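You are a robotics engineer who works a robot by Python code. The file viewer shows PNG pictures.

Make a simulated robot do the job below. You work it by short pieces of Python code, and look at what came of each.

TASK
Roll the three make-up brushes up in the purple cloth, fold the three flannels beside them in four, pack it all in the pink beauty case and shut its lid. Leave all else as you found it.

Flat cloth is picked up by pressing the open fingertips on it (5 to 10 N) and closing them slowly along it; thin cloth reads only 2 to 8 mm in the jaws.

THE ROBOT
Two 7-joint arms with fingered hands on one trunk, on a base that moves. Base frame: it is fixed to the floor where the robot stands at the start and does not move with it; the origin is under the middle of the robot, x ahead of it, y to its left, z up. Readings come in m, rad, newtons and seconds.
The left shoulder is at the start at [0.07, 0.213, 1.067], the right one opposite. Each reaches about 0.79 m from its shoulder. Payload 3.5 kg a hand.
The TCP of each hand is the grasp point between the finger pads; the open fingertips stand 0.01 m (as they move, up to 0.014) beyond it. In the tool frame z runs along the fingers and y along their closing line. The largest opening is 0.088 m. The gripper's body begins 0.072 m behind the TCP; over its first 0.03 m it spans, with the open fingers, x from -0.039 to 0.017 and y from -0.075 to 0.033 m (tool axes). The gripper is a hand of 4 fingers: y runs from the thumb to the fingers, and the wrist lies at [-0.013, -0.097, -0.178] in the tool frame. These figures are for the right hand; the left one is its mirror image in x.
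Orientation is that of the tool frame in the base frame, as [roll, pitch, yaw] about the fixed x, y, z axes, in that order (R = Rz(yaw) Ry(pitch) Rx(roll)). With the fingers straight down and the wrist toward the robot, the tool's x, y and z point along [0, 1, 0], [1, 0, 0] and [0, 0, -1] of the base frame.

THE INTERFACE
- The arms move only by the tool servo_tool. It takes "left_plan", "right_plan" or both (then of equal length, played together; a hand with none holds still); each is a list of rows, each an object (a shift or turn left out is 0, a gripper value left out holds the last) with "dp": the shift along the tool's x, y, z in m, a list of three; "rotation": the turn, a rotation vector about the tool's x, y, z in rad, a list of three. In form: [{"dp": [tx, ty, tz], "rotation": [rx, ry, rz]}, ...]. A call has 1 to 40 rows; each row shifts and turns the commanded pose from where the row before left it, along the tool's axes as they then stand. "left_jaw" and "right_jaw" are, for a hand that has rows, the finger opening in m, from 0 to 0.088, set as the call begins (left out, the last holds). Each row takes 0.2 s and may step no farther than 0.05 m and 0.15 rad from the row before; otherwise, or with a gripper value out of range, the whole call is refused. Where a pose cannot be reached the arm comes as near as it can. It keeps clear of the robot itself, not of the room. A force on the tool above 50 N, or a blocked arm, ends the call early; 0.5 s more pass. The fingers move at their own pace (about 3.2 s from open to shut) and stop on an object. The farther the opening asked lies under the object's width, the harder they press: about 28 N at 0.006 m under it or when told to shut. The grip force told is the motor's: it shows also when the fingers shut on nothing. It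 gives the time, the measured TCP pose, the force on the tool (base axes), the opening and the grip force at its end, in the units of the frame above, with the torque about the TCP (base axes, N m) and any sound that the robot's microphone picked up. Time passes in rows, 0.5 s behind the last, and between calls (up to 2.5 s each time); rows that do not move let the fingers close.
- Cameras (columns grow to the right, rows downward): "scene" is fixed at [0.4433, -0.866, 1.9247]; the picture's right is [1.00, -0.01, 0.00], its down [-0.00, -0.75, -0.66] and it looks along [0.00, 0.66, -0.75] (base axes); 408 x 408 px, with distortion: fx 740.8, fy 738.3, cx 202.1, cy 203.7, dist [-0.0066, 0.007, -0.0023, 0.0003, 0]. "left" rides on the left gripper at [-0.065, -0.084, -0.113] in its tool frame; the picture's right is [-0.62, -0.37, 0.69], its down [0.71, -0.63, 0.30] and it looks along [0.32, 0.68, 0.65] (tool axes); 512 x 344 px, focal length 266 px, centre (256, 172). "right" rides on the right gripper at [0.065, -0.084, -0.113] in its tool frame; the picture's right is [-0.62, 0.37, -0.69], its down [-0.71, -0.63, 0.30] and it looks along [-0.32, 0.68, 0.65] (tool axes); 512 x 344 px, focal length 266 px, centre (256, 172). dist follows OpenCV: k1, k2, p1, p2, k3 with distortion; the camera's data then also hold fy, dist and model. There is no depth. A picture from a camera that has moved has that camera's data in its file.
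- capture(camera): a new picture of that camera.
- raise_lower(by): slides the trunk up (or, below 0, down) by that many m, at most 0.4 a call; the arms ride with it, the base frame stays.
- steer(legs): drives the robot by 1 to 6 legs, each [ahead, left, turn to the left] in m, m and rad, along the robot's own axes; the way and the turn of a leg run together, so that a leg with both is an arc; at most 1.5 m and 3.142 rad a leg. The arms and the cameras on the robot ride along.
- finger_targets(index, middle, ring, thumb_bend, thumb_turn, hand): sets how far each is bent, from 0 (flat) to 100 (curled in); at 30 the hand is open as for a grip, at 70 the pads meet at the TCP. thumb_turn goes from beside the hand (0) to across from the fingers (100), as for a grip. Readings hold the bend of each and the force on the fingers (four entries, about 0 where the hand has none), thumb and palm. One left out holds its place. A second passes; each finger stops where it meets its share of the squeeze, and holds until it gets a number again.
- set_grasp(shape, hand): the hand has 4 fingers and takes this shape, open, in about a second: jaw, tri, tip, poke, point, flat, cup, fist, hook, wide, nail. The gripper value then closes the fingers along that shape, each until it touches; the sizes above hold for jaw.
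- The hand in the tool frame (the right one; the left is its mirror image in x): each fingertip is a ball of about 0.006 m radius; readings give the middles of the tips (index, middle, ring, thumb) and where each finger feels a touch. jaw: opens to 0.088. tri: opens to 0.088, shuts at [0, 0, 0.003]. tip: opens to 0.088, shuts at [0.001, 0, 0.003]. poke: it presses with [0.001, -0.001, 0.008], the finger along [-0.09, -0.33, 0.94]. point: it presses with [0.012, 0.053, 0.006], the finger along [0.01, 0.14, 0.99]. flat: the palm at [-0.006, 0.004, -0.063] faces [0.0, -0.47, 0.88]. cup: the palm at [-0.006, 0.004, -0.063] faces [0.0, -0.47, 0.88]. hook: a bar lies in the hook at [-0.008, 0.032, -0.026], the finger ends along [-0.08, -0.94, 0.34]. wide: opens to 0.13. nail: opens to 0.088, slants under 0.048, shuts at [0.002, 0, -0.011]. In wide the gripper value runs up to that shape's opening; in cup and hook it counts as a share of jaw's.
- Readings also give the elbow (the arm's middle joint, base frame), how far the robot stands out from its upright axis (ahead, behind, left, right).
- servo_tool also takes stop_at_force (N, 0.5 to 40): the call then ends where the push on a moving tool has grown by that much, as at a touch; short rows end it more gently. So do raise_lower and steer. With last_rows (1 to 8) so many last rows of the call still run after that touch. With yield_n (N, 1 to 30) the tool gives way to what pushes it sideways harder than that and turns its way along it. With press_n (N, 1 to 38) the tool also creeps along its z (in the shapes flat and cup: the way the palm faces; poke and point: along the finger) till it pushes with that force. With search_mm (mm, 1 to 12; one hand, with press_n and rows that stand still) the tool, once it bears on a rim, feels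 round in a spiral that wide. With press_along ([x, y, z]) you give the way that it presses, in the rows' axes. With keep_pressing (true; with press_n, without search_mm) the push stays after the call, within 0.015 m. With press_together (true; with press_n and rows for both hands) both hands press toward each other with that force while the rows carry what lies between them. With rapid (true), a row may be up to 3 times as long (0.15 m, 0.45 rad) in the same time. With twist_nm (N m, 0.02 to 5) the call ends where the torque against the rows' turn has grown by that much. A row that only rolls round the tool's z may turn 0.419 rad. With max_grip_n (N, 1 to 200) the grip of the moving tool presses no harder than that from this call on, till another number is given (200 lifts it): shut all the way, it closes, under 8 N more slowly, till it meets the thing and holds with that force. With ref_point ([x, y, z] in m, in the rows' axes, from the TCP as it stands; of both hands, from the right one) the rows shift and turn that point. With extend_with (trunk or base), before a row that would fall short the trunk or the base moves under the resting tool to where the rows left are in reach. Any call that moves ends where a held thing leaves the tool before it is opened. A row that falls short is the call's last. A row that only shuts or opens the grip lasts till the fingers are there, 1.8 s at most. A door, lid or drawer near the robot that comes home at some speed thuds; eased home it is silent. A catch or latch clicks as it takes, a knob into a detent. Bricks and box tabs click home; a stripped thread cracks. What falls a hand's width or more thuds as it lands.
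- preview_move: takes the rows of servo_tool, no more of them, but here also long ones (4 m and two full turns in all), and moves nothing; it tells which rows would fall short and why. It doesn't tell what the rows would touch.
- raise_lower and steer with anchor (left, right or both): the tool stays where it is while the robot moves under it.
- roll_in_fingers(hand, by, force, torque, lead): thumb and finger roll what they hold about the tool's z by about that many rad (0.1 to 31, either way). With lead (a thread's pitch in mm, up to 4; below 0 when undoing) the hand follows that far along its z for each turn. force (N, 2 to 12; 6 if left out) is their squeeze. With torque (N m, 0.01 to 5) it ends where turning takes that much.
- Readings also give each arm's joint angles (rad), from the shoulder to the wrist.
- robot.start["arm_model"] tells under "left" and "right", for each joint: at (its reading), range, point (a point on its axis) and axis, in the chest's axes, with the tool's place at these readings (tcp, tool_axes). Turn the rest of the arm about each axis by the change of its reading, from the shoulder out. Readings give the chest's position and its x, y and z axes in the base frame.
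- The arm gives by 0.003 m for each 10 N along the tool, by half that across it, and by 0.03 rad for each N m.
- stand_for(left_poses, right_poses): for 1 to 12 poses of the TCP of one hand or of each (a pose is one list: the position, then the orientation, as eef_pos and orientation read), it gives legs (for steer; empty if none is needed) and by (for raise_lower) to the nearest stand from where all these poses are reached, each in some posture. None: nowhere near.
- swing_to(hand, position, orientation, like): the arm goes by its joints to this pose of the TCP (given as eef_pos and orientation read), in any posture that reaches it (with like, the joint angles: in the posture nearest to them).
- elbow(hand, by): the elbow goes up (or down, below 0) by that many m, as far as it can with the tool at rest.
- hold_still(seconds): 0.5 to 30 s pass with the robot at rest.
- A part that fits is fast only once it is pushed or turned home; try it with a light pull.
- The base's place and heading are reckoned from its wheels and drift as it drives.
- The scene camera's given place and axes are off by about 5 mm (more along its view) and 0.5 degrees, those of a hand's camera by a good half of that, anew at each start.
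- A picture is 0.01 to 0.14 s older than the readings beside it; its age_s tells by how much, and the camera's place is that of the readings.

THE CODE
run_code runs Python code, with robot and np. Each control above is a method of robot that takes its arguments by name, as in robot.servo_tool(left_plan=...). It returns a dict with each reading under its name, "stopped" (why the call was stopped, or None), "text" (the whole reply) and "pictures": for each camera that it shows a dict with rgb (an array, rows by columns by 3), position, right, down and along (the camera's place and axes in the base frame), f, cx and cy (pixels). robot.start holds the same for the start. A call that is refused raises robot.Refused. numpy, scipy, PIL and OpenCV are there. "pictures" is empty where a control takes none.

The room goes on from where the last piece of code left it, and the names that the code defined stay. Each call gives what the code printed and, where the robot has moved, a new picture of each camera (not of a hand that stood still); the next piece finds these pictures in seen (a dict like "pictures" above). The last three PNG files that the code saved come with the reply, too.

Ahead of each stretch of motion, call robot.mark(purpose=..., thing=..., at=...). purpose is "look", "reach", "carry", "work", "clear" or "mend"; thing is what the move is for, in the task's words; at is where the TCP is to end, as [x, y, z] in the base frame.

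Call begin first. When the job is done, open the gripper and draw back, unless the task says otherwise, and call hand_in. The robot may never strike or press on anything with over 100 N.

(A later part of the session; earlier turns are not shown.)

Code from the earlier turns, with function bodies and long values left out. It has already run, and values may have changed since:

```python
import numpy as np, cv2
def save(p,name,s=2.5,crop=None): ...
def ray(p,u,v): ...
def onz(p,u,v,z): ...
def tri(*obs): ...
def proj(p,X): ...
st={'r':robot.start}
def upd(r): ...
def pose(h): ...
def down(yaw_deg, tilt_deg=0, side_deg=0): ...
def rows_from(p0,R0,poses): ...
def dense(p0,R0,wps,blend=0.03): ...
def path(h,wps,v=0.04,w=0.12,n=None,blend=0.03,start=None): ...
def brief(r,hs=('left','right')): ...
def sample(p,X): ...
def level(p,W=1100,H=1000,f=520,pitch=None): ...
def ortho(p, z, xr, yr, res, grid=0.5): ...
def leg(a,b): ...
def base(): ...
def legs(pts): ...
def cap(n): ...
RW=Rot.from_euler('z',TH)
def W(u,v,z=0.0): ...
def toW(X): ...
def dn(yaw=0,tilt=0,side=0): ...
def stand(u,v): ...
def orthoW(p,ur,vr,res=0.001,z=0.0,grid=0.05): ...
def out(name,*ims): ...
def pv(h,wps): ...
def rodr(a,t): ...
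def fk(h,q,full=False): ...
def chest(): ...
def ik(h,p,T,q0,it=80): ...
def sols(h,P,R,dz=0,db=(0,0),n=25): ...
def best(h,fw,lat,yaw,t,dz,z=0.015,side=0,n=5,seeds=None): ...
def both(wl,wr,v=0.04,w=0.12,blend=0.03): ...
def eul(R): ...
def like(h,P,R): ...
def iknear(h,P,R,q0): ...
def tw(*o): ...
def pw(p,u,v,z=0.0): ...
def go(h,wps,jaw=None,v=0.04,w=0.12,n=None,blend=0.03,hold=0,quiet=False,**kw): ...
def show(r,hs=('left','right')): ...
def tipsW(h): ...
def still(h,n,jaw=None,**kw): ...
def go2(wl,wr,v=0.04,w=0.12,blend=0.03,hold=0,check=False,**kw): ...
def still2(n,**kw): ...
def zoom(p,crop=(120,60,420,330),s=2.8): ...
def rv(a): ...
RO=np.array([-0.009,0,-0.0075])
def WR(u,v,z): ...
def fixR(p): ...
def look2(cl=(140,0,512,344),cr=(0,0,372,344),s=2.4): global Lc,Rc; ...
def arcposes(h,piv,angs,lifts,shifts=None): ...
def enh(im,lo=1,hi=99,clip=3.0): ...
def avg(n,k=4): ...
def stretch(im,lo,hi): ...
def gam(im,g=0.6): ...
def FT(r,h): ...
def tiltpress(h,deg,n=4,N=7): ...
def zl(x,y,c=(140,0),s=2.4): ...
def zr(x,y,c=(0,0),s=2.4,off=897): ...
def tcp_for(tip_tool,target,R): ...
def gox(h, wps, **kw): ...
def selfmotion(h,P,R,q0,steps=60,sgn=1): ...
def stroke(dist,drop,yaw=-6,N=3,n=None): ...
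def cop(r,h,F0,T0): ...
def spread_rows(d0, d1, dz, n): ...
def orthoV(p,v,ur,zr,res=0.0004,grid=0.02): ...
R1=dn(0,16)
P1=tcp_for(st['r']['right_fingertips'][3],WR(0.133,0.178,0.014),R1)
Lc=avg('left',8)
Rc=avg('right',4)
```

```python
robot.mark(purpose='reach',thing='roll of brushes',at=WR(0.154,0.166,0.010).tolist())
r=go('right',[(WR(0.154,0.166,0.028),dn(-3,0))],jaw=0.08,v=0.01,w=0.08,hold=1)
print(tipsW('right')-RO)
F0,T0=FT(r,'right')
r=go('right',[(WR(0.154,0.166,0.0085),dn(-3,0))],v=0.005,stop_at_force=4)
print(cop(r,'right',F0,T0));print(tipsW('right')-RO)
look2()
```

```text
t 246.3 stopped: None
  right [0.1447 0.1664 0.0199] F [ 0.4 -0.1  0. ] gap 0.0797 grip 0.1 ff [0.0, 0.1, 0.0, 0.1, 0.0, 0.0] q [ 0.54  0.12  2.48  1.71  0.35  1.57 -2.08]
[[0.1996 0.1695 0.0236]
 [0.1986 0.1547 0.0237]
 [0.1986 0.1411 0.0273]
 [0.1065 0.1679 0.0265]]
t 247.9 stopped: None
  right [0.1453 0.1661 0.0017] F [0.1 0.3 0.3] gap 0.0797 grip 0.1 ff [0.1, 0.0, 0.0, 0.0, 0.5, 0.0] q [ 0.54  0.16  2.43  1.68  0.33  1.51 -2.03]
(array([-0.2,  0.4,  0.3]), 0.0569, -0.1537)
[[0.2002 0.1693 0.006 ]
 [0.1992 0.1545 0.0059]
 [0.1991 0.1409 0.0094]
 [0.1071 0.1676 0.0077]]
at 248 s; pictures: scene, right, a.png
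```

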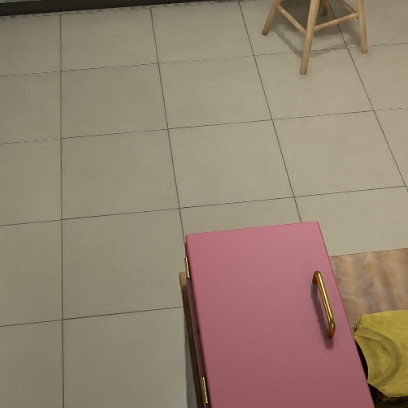

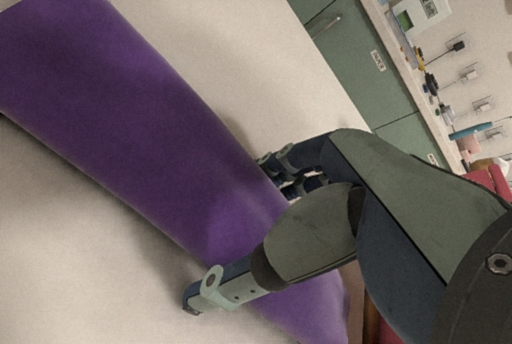

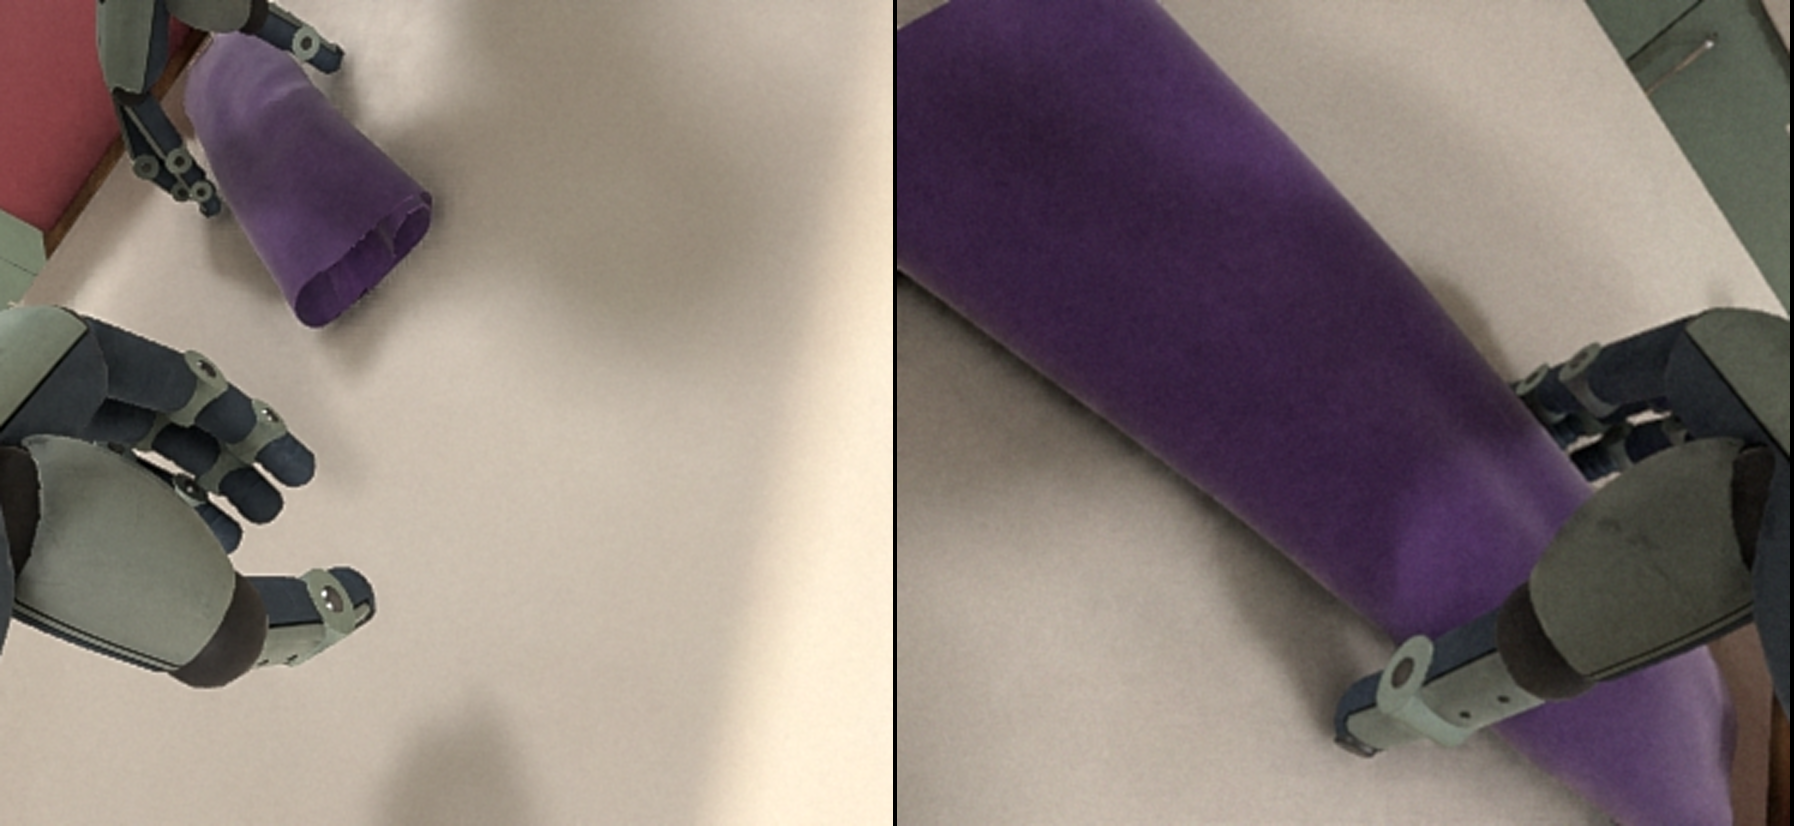

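```python
robot.mark(purpose='work',thing='roll of brushes',at=WR(0.154,0.166,0.0095).tolist())
r=go('right',[(WR(0.154,0.166,0.0098),dn(-3,0))],jaw=0.021,n=12,max_grip_n=12)
print(cop(r,'right',F0,T0));print(tipsW('right')-RO,st['r']['right_bend'])
look2()
```

```text
t 251.8 stopped: None
  right [0.1445 0.1657 0.0028] F [0.5 0.1 2.5] gap 0.014 grip 0.2 ff [0.0, 0.0, 0.0, 0.0, 0.1, 0.0] q [ 0.53  0.14  2.45  1.68  0.35  1.52 -2.05]
(array([0.1, 0.3, 2.5]), 0.0139, -0.0149)
[[0.1634 0.1694 0.0068]
 [0.164  0.1563 0.0073]
 [0.159  0.1424 0.0083]
 [0.1399 0.1663 0.0082]] [66.0, 66.0, 70.0, 61.0, 100.0]
at 252 s; pictures: scene, right, a.png
```

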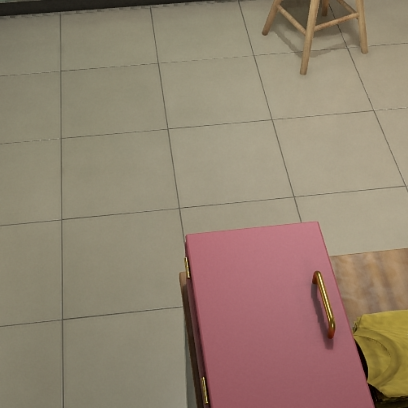

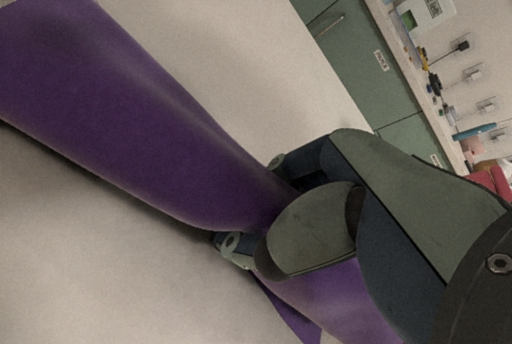

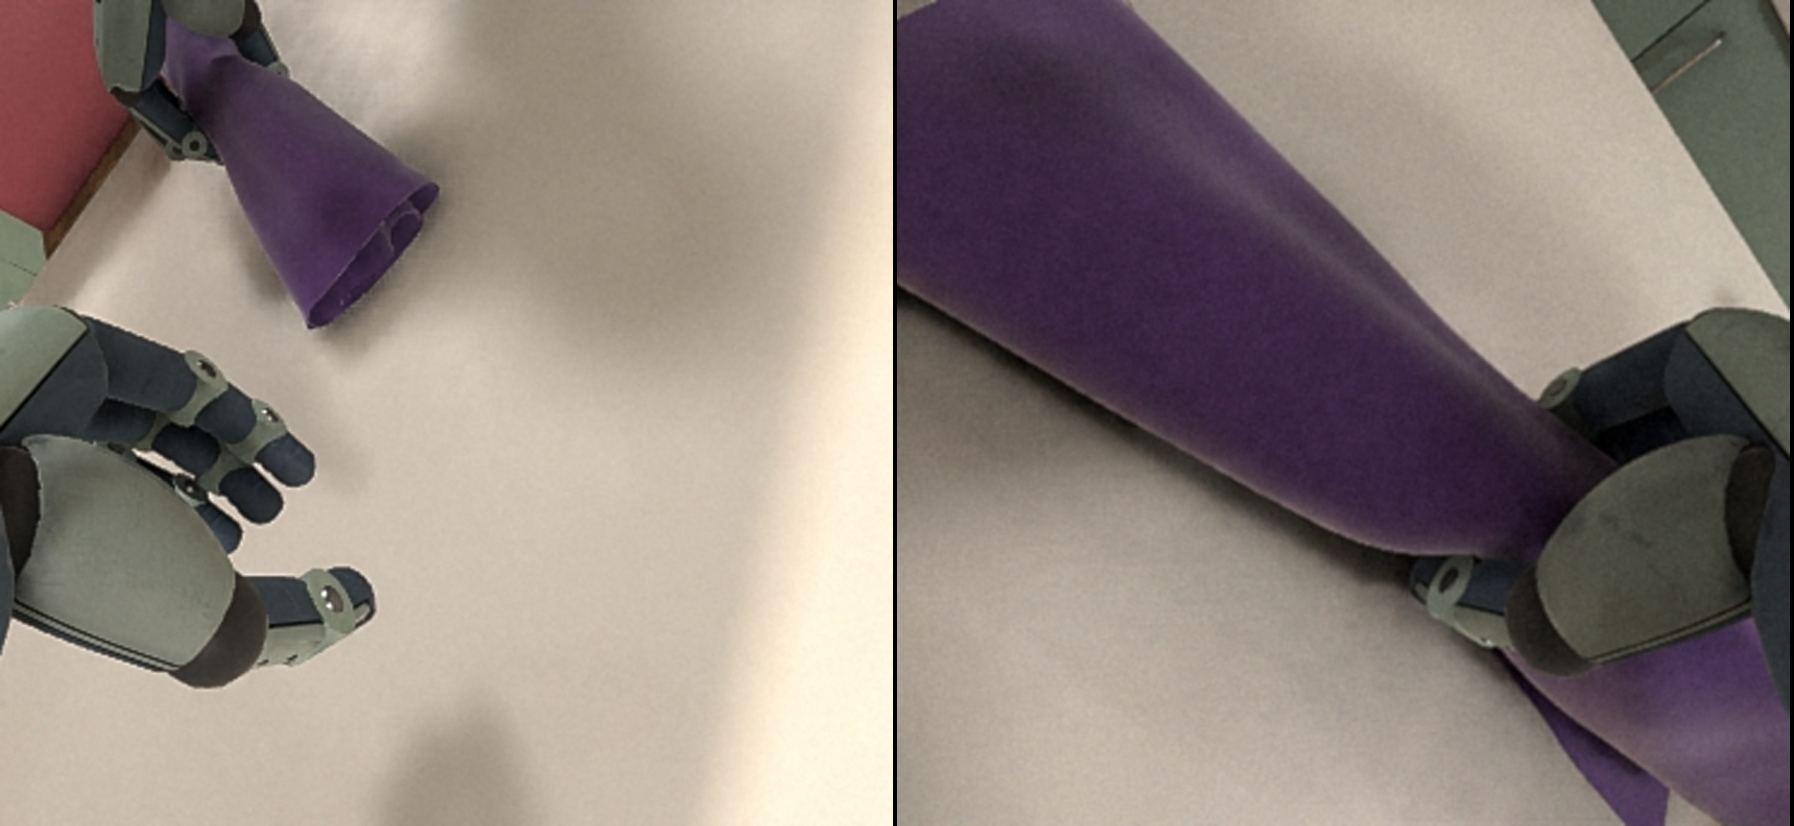

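```python
print((RW.inv()*dn(-3,5,8)).as_matrix().round(2))
wps=[(WR(0.156,0.166,0.025),dn(-3,2)),(WR(0.16,0.166,0.05),dn(-3,6))]
robot.mark(purpose='work',thing='roll of brushes',at=wps[-1][0].tolist())
r=go('right',wps,v=0.008)
print(tipsW('right')-RO)
Rc=avg('right',4);Lc=avg('left',4)
out('a.png',gam(zoom(Lc,(100,0,380,200),3.6)),gam(zoom(Rc,(0,0,512,344),1.8)))
```

```text
[[ 0.04  0.99  0.09]
 [ 0.99 -0.05  0.13]
 [ 0.14  0.09 -0.99]]
t 253.7 stopped: None
  right [0.1515 0.1663 0.0419] F [ 0.  -0.4 -1. ] gap 0.014 grip 0.3 ff [0.0, 0.0, 0.1, 0.1, 0.0, 0.0] q [ 0.6   0.2   2.38  1.77  0.33  1.56 -2.  ]
[[0.1724 0.1708 0.0462]
 [0.1713 0.1568 0.0477]
 [0.1662 0.143  0.0483]
 [0.1454 0.1668 0.0457]]
at 254 s; pictures: scene, right, a.png
```

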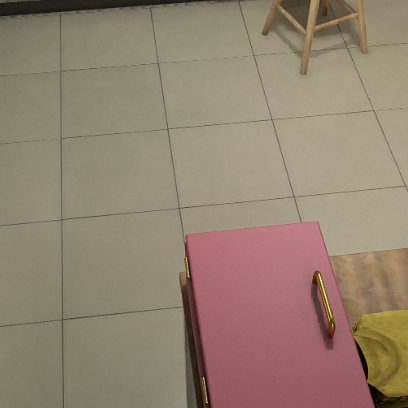

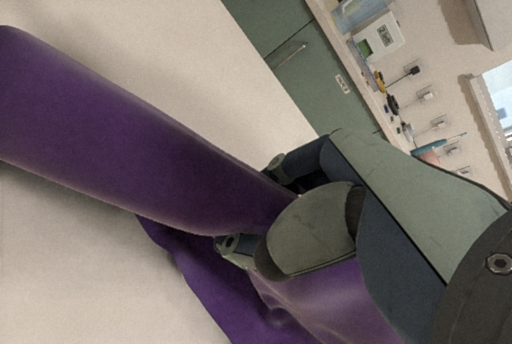

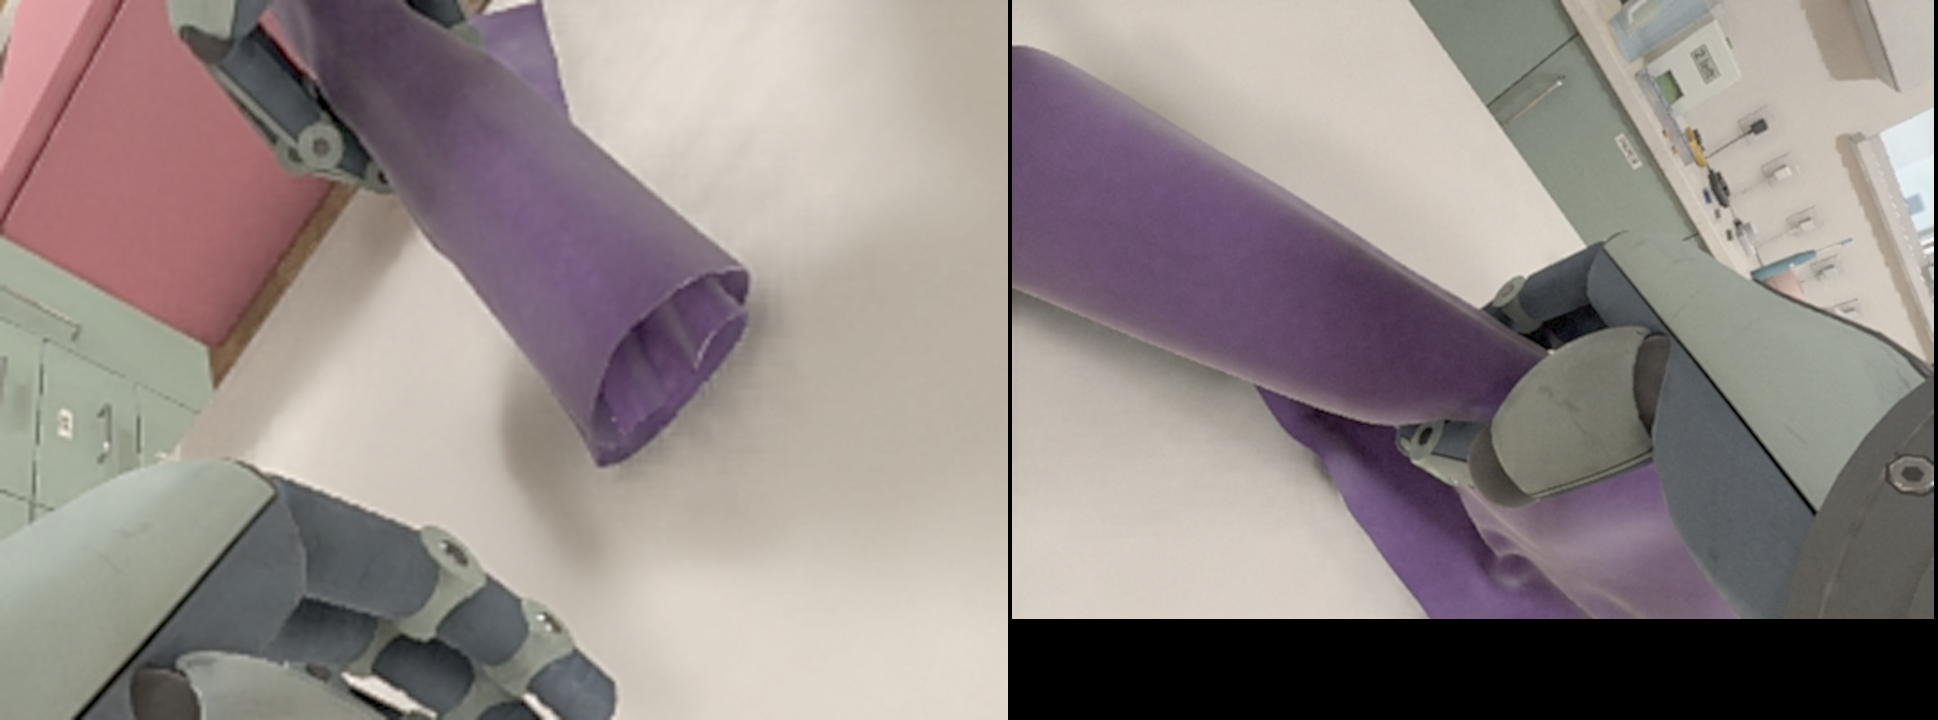

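```python
r=still('right',3,jaw=0.0,max_grip_n=12)
wps=[(WR(0.165,0.168,0.065),dn(-1,8,8)),(WR(0.17,0.17,0.085),dn(0,10,13))]
print(robot.preview_move(right_plan=path('right',wps,v=0.008))['text'][:300])
robot.mark(purpose='work',thing='roll of brushes',at=wps[-1][0].tolist())
r=go('right',wps,v=0.01,w=0.06)
print(tipsW('right')-RO)
Rc=avg('right',4);Lc=avg('left',4)
out('a.png',gam(zoom(Lc,(100,0,380,200),3.6)),gam(zoom(Rc,(0,0,512,344),1.8)))
out('b.png',orthoV(Lc,0.29,(0.06,0.28),(-0.02,0.14)),orthoV(Lc,0.07,(0.06,0.28),(-0.02,0.14)))
```

```text
t 254.7 stopped: None
  right [0.1518 0.1665 0.0423] F [ 0.4 -0.1 -0.8] gap 0.0103 grip 11.8 ff [0.6, 0.1, 0.0, 0.1, 0.1, 0.0] q [ 0.6   0.2   2.38  1.77  0.33  1.56 -2.  ]
every row is in reach
right fingertips at the last pose, as now bent (base frame): [[0.672, -0.6, 0.921], [0.672, -0.586, 0.919], [0.67, -0.572, 0.916], [0.686, -0.594, 0.919]]
t 257.8 stopped: None
  right [0.1612 0.1693 0.0772] F [ 0.6  0.  -0.5] gap 0.0095 grip 12.1 ff [0.6, 0.0, 0.1, 0.1, 0.3, 0.1] q [ 0.84  0.35  2.37  1.79  1.17  1.16 -1.02]
[[0.1784 0.1744 0.0852]
 [0.1766 0.1613 0.0817]
 [0.1755 0.1456 0.0809]
 [0.1629 0.1707 0.082 ]]
at 258 s; pictures: scene, right, a.png, b.png
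```

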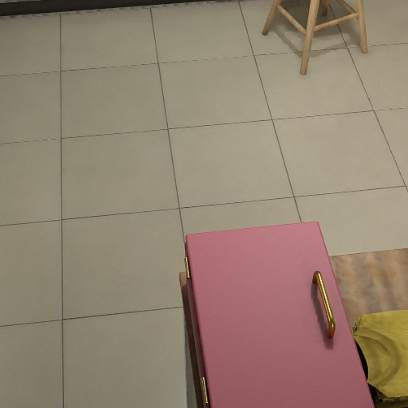

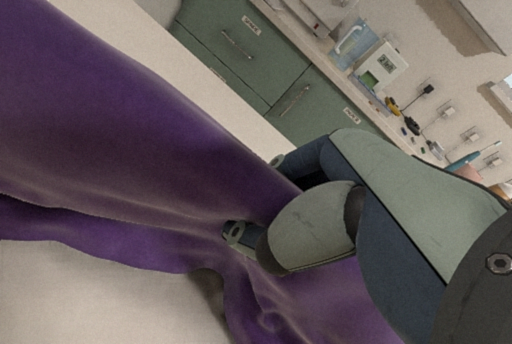

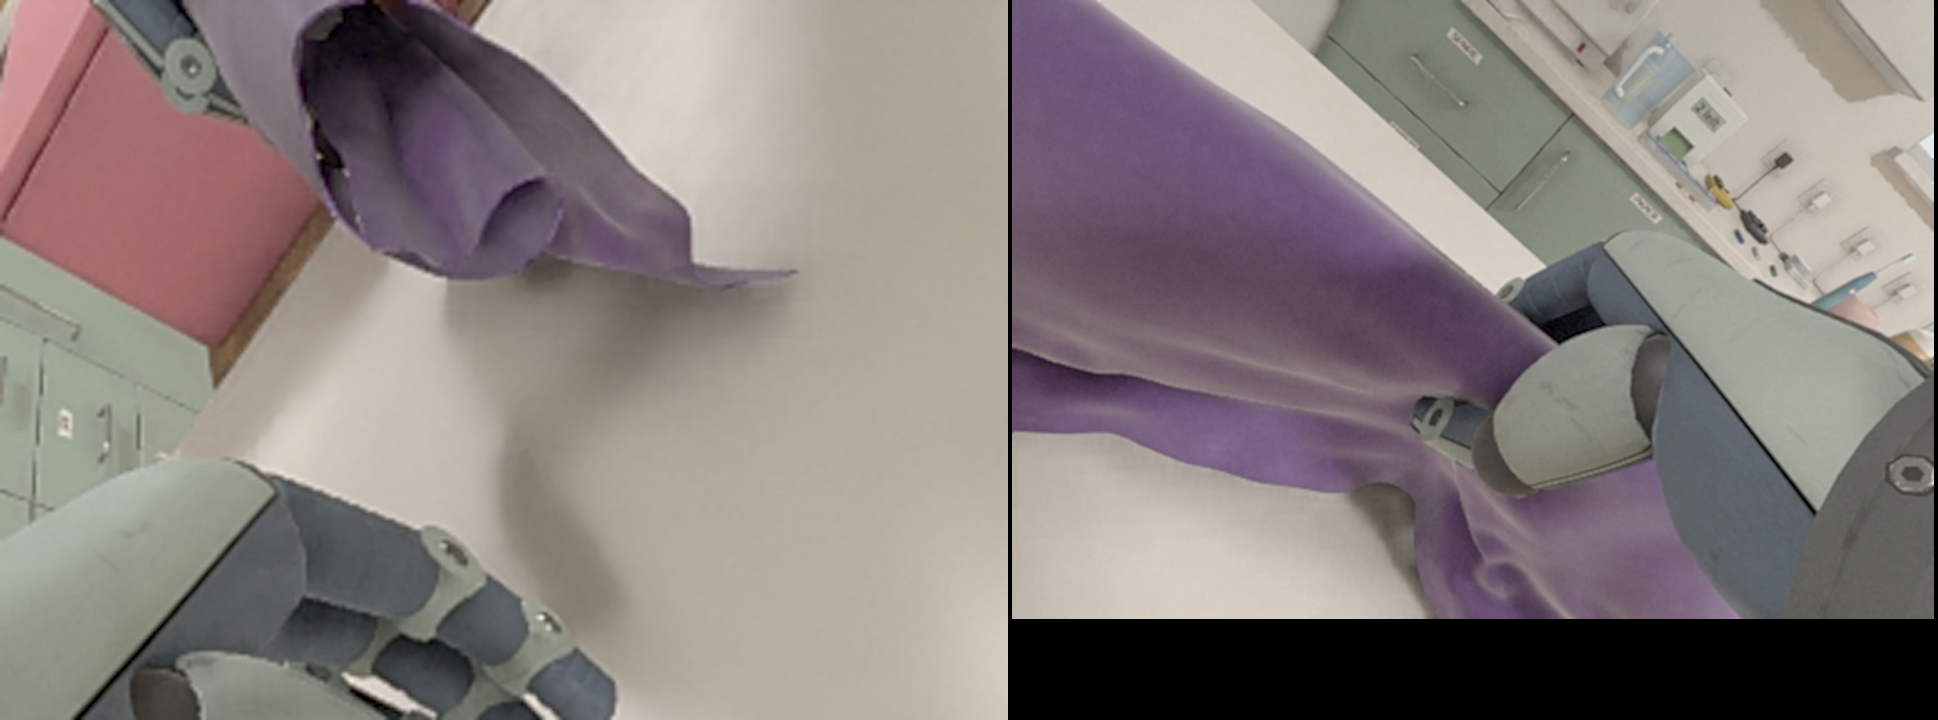

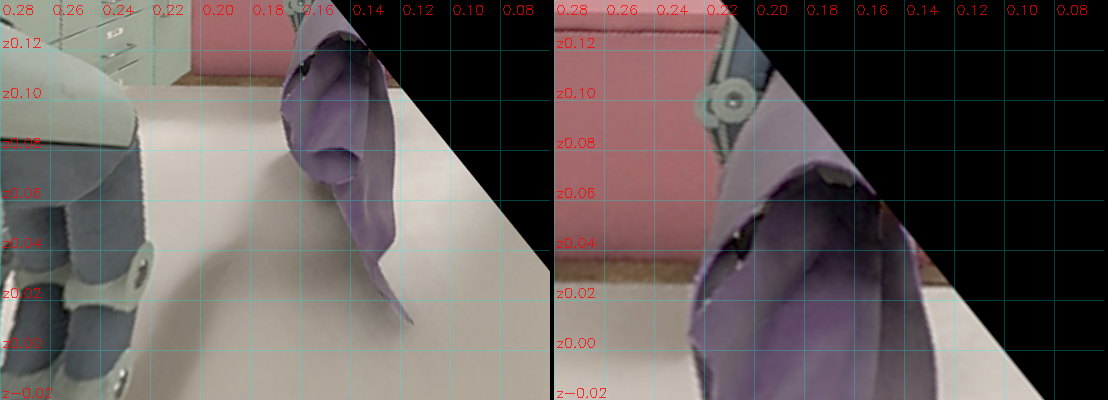

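```python
ps=[cap('left') for _ in range(14)];im=np.mean([q['rgb'] for q in ps],0)
c=im[0:90,160:290];c=np.clip((c/150.)**0.5*255,0,255).astype(np.uint8)
out('a.png',cv2.resize(c,None,fx=10,fy=10,interpolation=cv2.INTER_CUBIC))
```

```text
at 258 s; pictures: a.png
```

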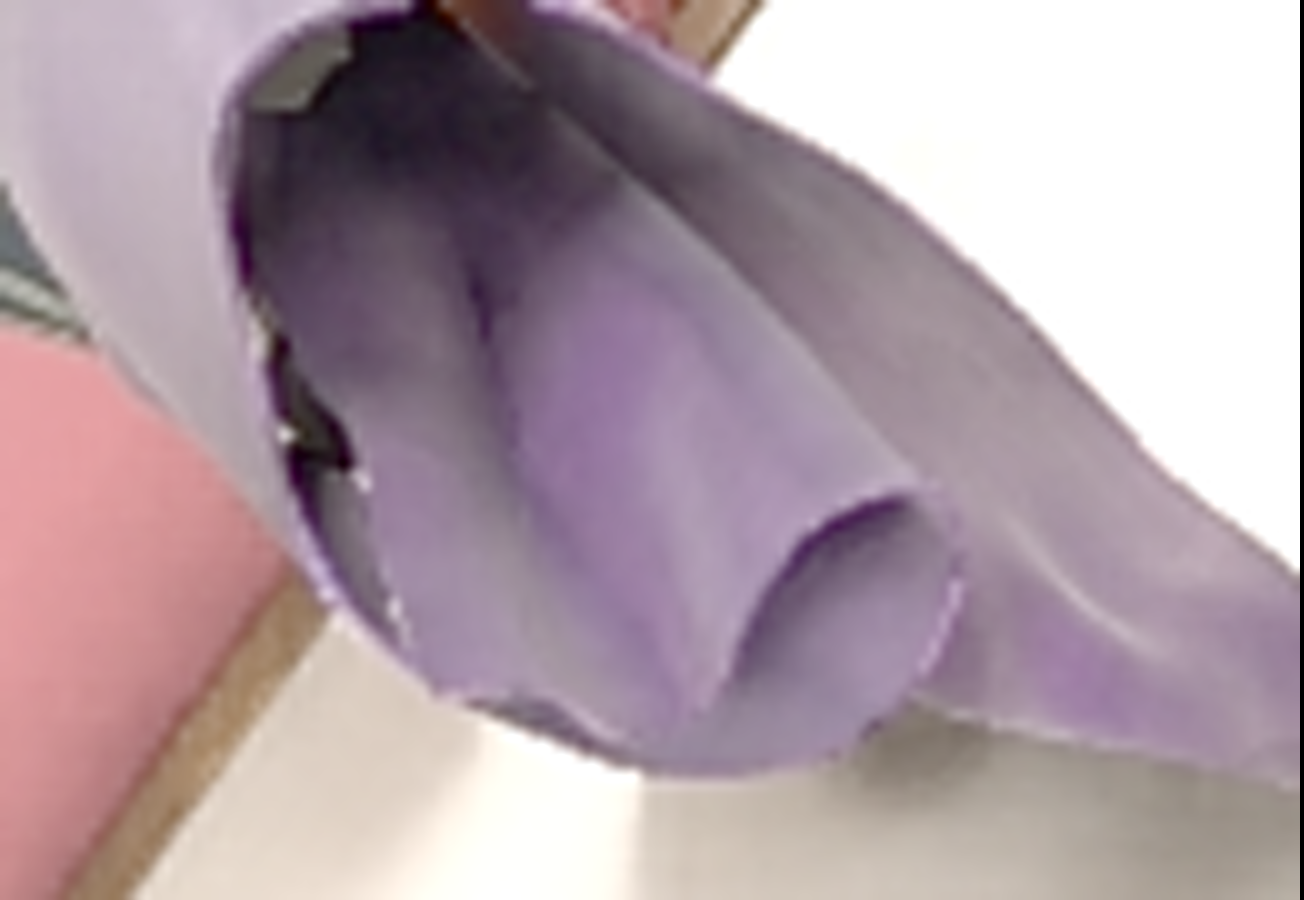

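```python
wps=[(WR(0.21,0.17,0.10),dn(0,30,12)),(WR(0.255,0.17,0.098),dn(0,55,10))]
print(robot.preview_move(right_plan=path('right',wps,v=0.02,w=0.09))['text'][:300])
print((RW.inv()*wps[-1][1]).as_matrix().round(2))
robot.mark(purpose='work',thing='roll of brushes',at=wps[-1][0].tolist())
r=go('right',wps,v=0.02,w=0.09)
Rc=avg('right',4);Lc=avg('left',4)
out('a.png',gam(zoom(Lc,(0,0,300,220),3.3)),gam(zoom(Rc,(0,0,512,344),1.8)))
out('b.png',orthoV(Lc,0.29,(0.12,0.34),(-0.02,0.16)),orthoV(Lc,0.07,(0.12,0.34),(-0.02,0.16)))
```

```text
every row is in reach
right fingertips at the last pose, as now bent (base frame): [[0.59, -0.611, 0.94], [0.588, -0.597, 0.936], [0.586, -0.582, 0.936], [0.599, -0.606, 0.928]]
[[-0.14  0.57  0.81]
 [ 0.98 -0.    0.17]
 [ 0.1   0.82 -0.56]]
t 261.4 stopped: None
  right [0.2461 0.1699 0.0909] F [ 0.2 -0.1 -0.3] gap 0.0062 grip 11.8 ff [0.5, 0.0, 0.0, 0.0, 0.3, 0.1] q [ 1.4   0.22  0.72  1.44 -1.16  1.12 -1.73]
at 262 s; pictures: scene, right, a.png, b.png
```

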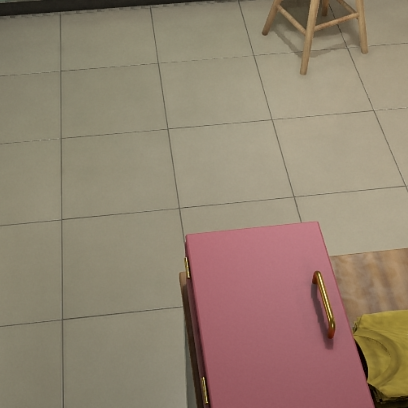

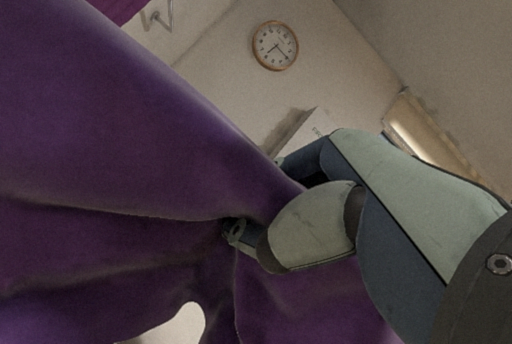

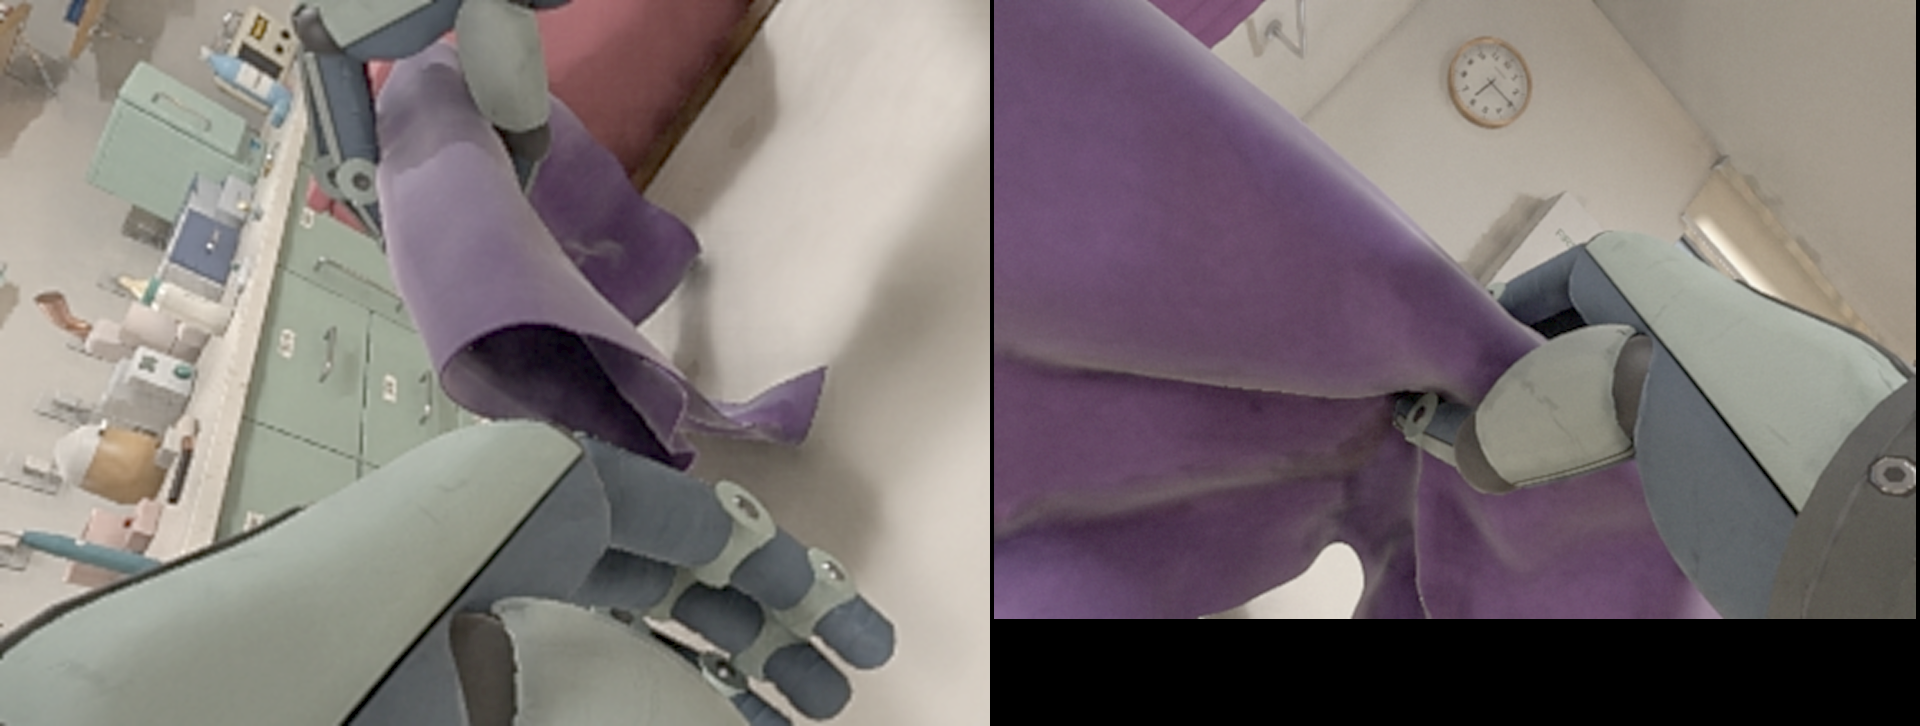

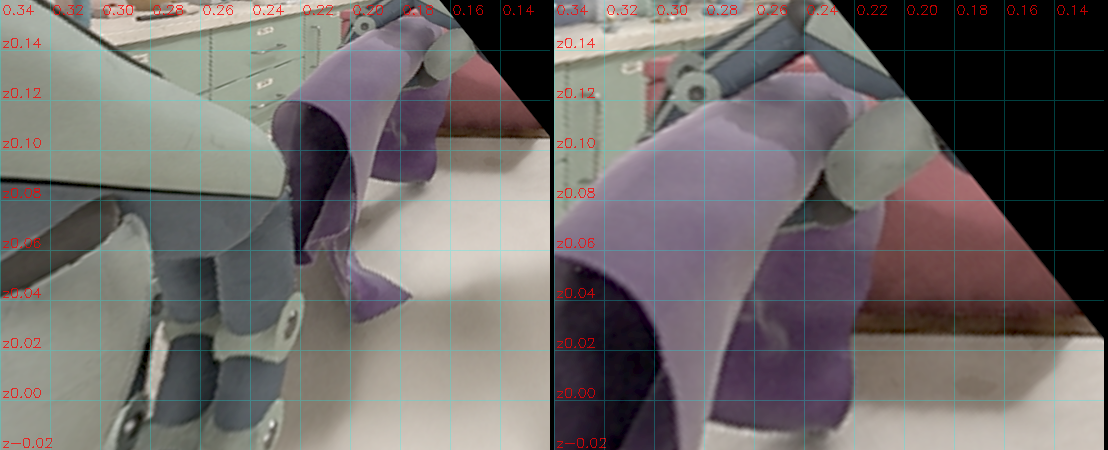

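```python
print(pw(Lc,250,111.5),pw(Lc,244,134),pw(Lc,211,76))
wps=[(WR(0.205,0.17,0.096),dn(0,55,10))]
robot.mark(purpose='work',thing='roll of brushes',at=wps[-1][0].tolist())
print(robot.preview_move(right_plan=path('right',wps,v=0.02,w=0.09))['text'][:100])
r=go('right',wps,v=0.02,w=0.09)
Rc=avg('right',4);Lc=avg('left',6)
out('a.png',gam(zoom(Lc,(80,0,330,170),4.2),0.5),gam(zoom(Rc,(0,0,512,344),1.7)))
out('b.png',orthoV(Lc,0.29,(0.08,0.30),(-0.02,0.16)),orthoV(Lc,0.07,(0.08,0.30),(-0.02,0.16)))
```

```text
[ 0.1937  0.2316 -0.    ] [ 0.2133  0.2513 -0.    ] [ 0.2222  0.0938 -0.    ]
every row is in reach
right fingertips at the last pose, as now bent (base frame): [[0.642, -0.604, 
t 263.0 stopped: None
  right [0.1949 0.1702 0.0886] F [ 0.4  0.3 -0.3] gap 0.0062 grip 12.0 ff [0.5, 0.0, 0.2, 0.0, 0.2, 0.1] q [ 1.08  0.34  1.1   1.62 -1.4   0.86 -2.36]
at 263 s; pictures: scene, right, a.png, b.png
```

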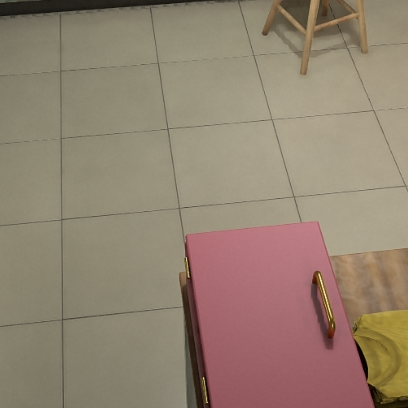

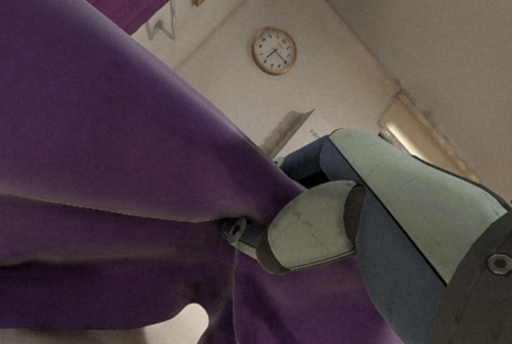

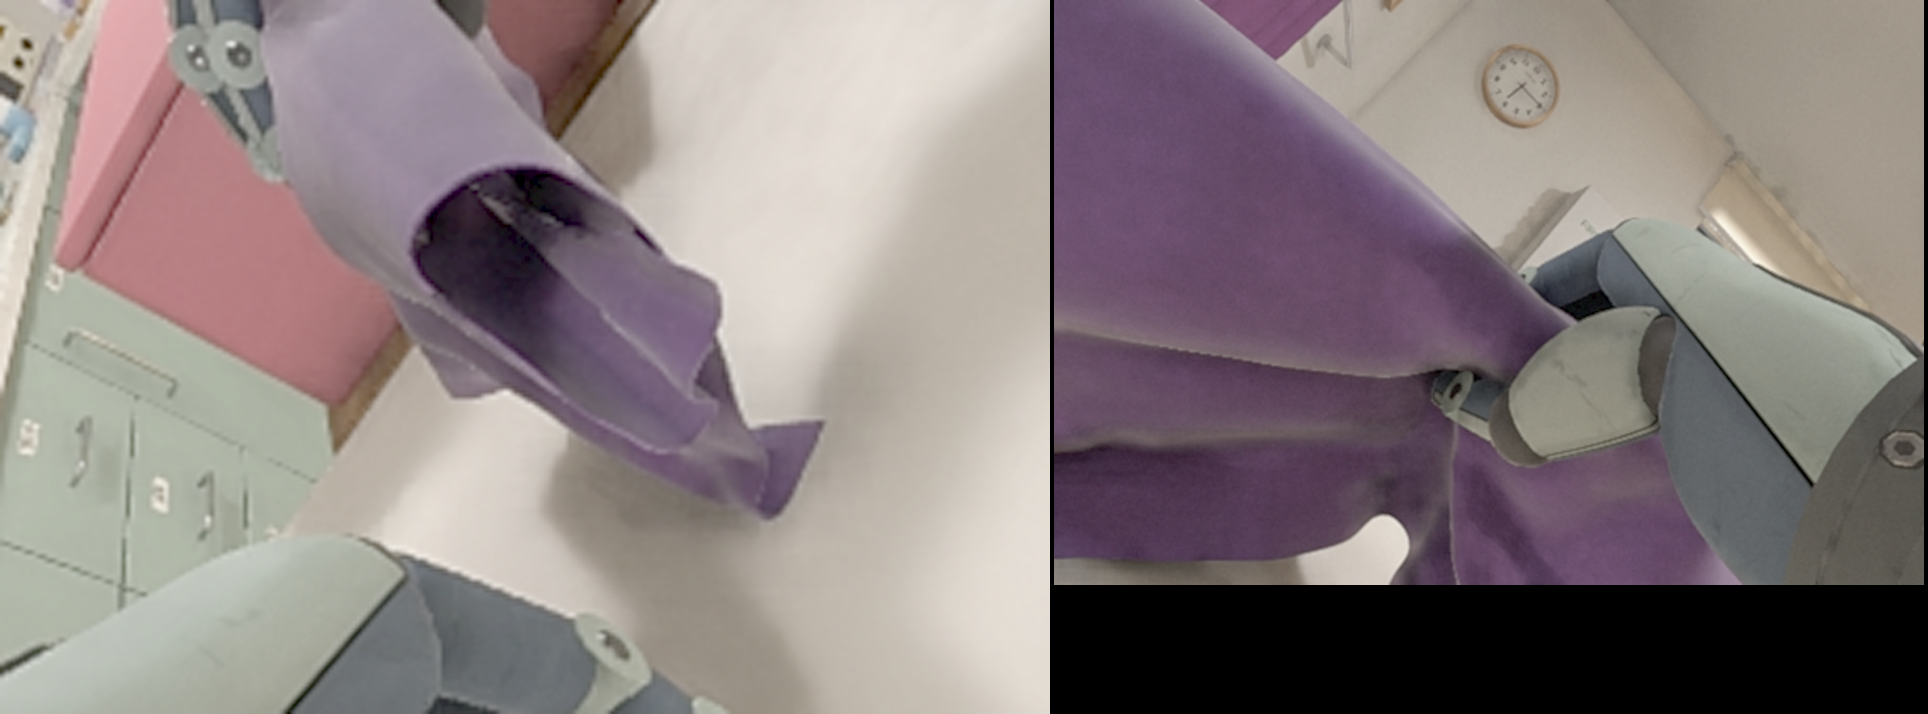

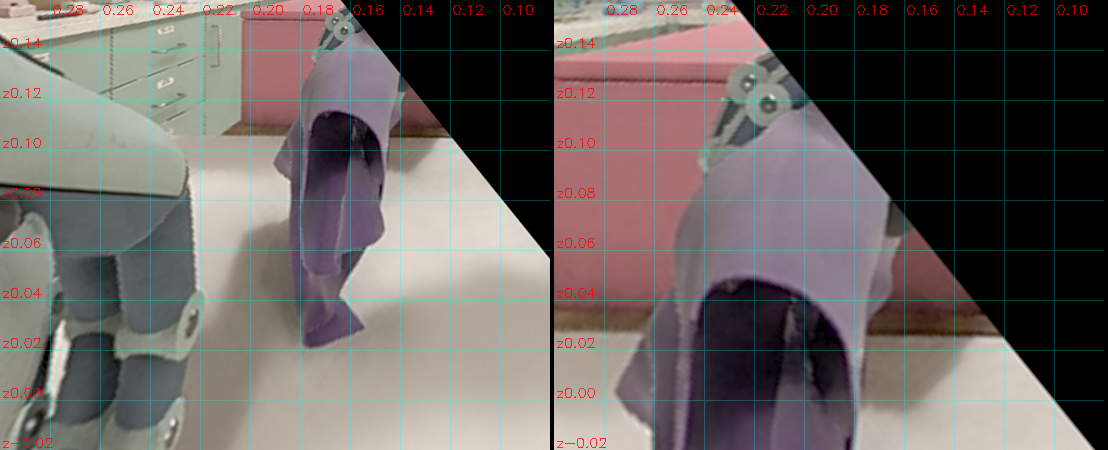

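```python
wps=[(WR(0.165,0.17,0.078),dn(0,42,9)),(WR(0.125,0.17,0.052),dn(0,25,8)),(WR(0.098,0.17,0.032),dn(0,12,7))]
t=robot.preview_move(right_plan=path('right',wps,v=0.015,w=0.09))['text'];print(t[:200])
assert 'every row' in t
robot.mark(purpose='work',thing='roll of brushes',at=wps[-1][0].tolist())
r=go('right',wps,v=0.015,w=0.09)
print(tipsW('right')-RO)
Rc=avg('right',4);Lc=avg('left',6)
out('a.png',gam(zoom(Lc,(170,0,420,170),4.2),0.5),gam(zoom(Rc,(0,0,512,344),1.7)))
out('b.png',orthoV(Lc,0.29,(0.04,0.24),(-0.02,0.12)))
```

```text
every row is in reach
right fingertips at the last pose, as now bent (base frame): [[0.745, -0.591, 0.867], [0.745, -0.577, 0.864], [0.743, -0.563, 0.864], [0.755, -0.586, 0.865]]
t 265.8 stopped: None
  right [0.0894 0.1698 0.0241] F [0.5 0.7 0. ] gap 0.0062 grip 11.9 ff [0.9, 0.0, 0.2, 0.1, 0.1, 0.0] q [ 0.6   0.45  1.89  2.03 -0.59  1.41 -2.38]
[[0.1035 0.1745 0.0311]
 [0.102  0.161  0.0289]
 [0.1025 0.1471 0.0282]
 [0.093  0.1708 0.0302]]
at 267 s; pictures: scene, right, a.png, b.png
```

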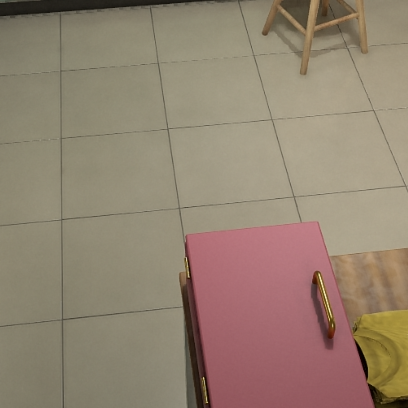

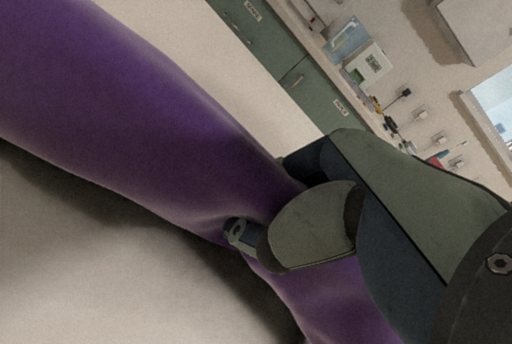

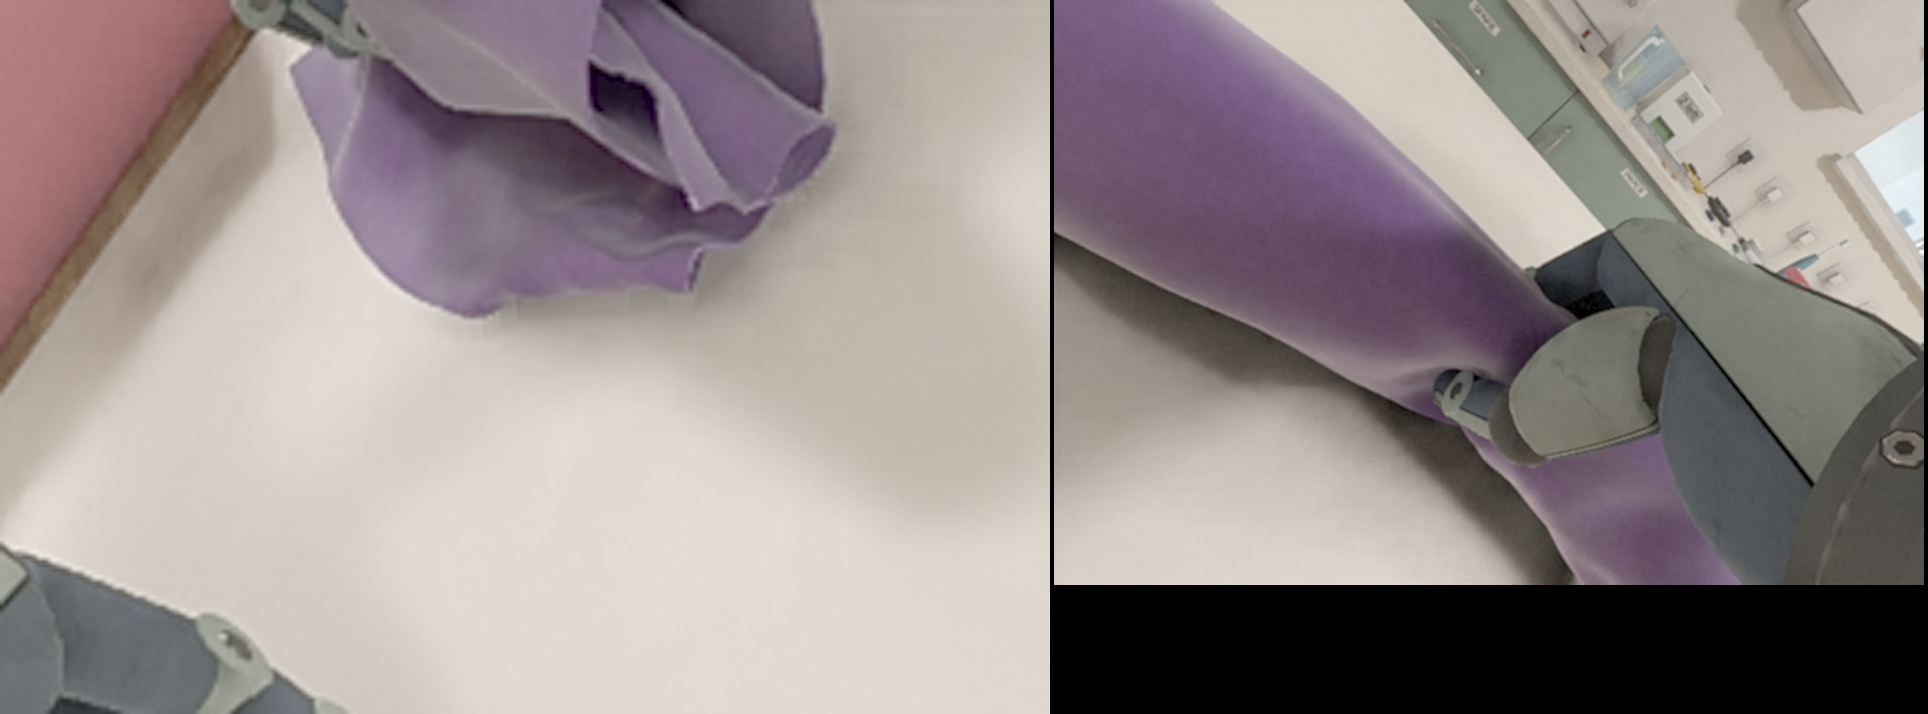

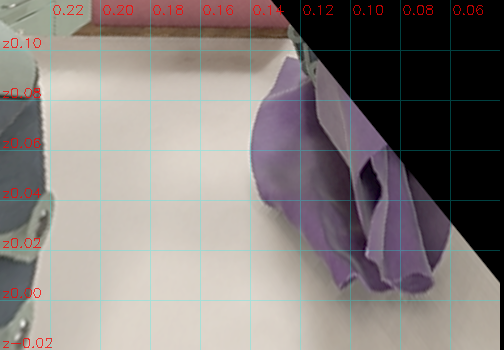

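```python
wps=[(WR(0.112,0.17,0.026),dn(0,6,4)),(WR(0.124,0.17,0.016),dn(0,3,2))]
t=robot.preview_move(right_plan=path('right',wps,v=0.01,w=0.06))['text'];print(t[:200])
assert 'every row' in t
robot.mark(purpose='carry',thing='roll of brushes',at=wps[-1][0].tolist())
r=go('right',wps,v=0.01,w=0.06)
robot.mark(purpose='clear',thing='roll of brushes',at=WR(0.134,0.17,0.02).tolist())
r=gox('right',[(WR(0.134,0.17,0.019),dn(0,3,0))],jaw=0.075,n=10)
print(tipsW('right')-RO)
Rc=avg('right',4);Lc=avg('left',6)
out('a.png',gam(zoom(Lc,(170,0,420,170),4.2),0.5),gam(zoom(Rc,(0,0,512,344),1.7)))
```

```text
every row is in reach
right fingertips at the last pose, as now bent (base frame): [[0.72, -0.594, 0.85], [0.72, -0.58, 0.849], [0.718, -0.566, 0.85], [0.73, -0.589, 0.851]]
t 271.6 stopped: None
  right [0.115  0.1704 0.0082] F [ 0.1 -0.  -0.6] gap 0.0062 grip 12.1 ff [0.9, 0.0, 0.1, 0.0, 0.0, 0.1] q [ 0.48  0.23  2.21  1.84 -0.42  1.5  -2.59]
t 274.4 stopped: None
  right [0.1251 0.1709 0.0121] F [-0.   0.5  0.2] gap 0.0767 grip 0.0 ff [0.0, 0.0, 0.1, 0.0, 0.0, 0.0] q [ 0.52  0.21  2.21  1.79 -0.4   1.52 -2.59]
[[0.1784 0.1757 0.0172]
 [0.1781 0.1607 0.019 ]
 [0.1781 0.1474 0.0216]
 [0.0894 0.1704 0.0149]]
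at 274 s; pictures: scene, right, a.png
```

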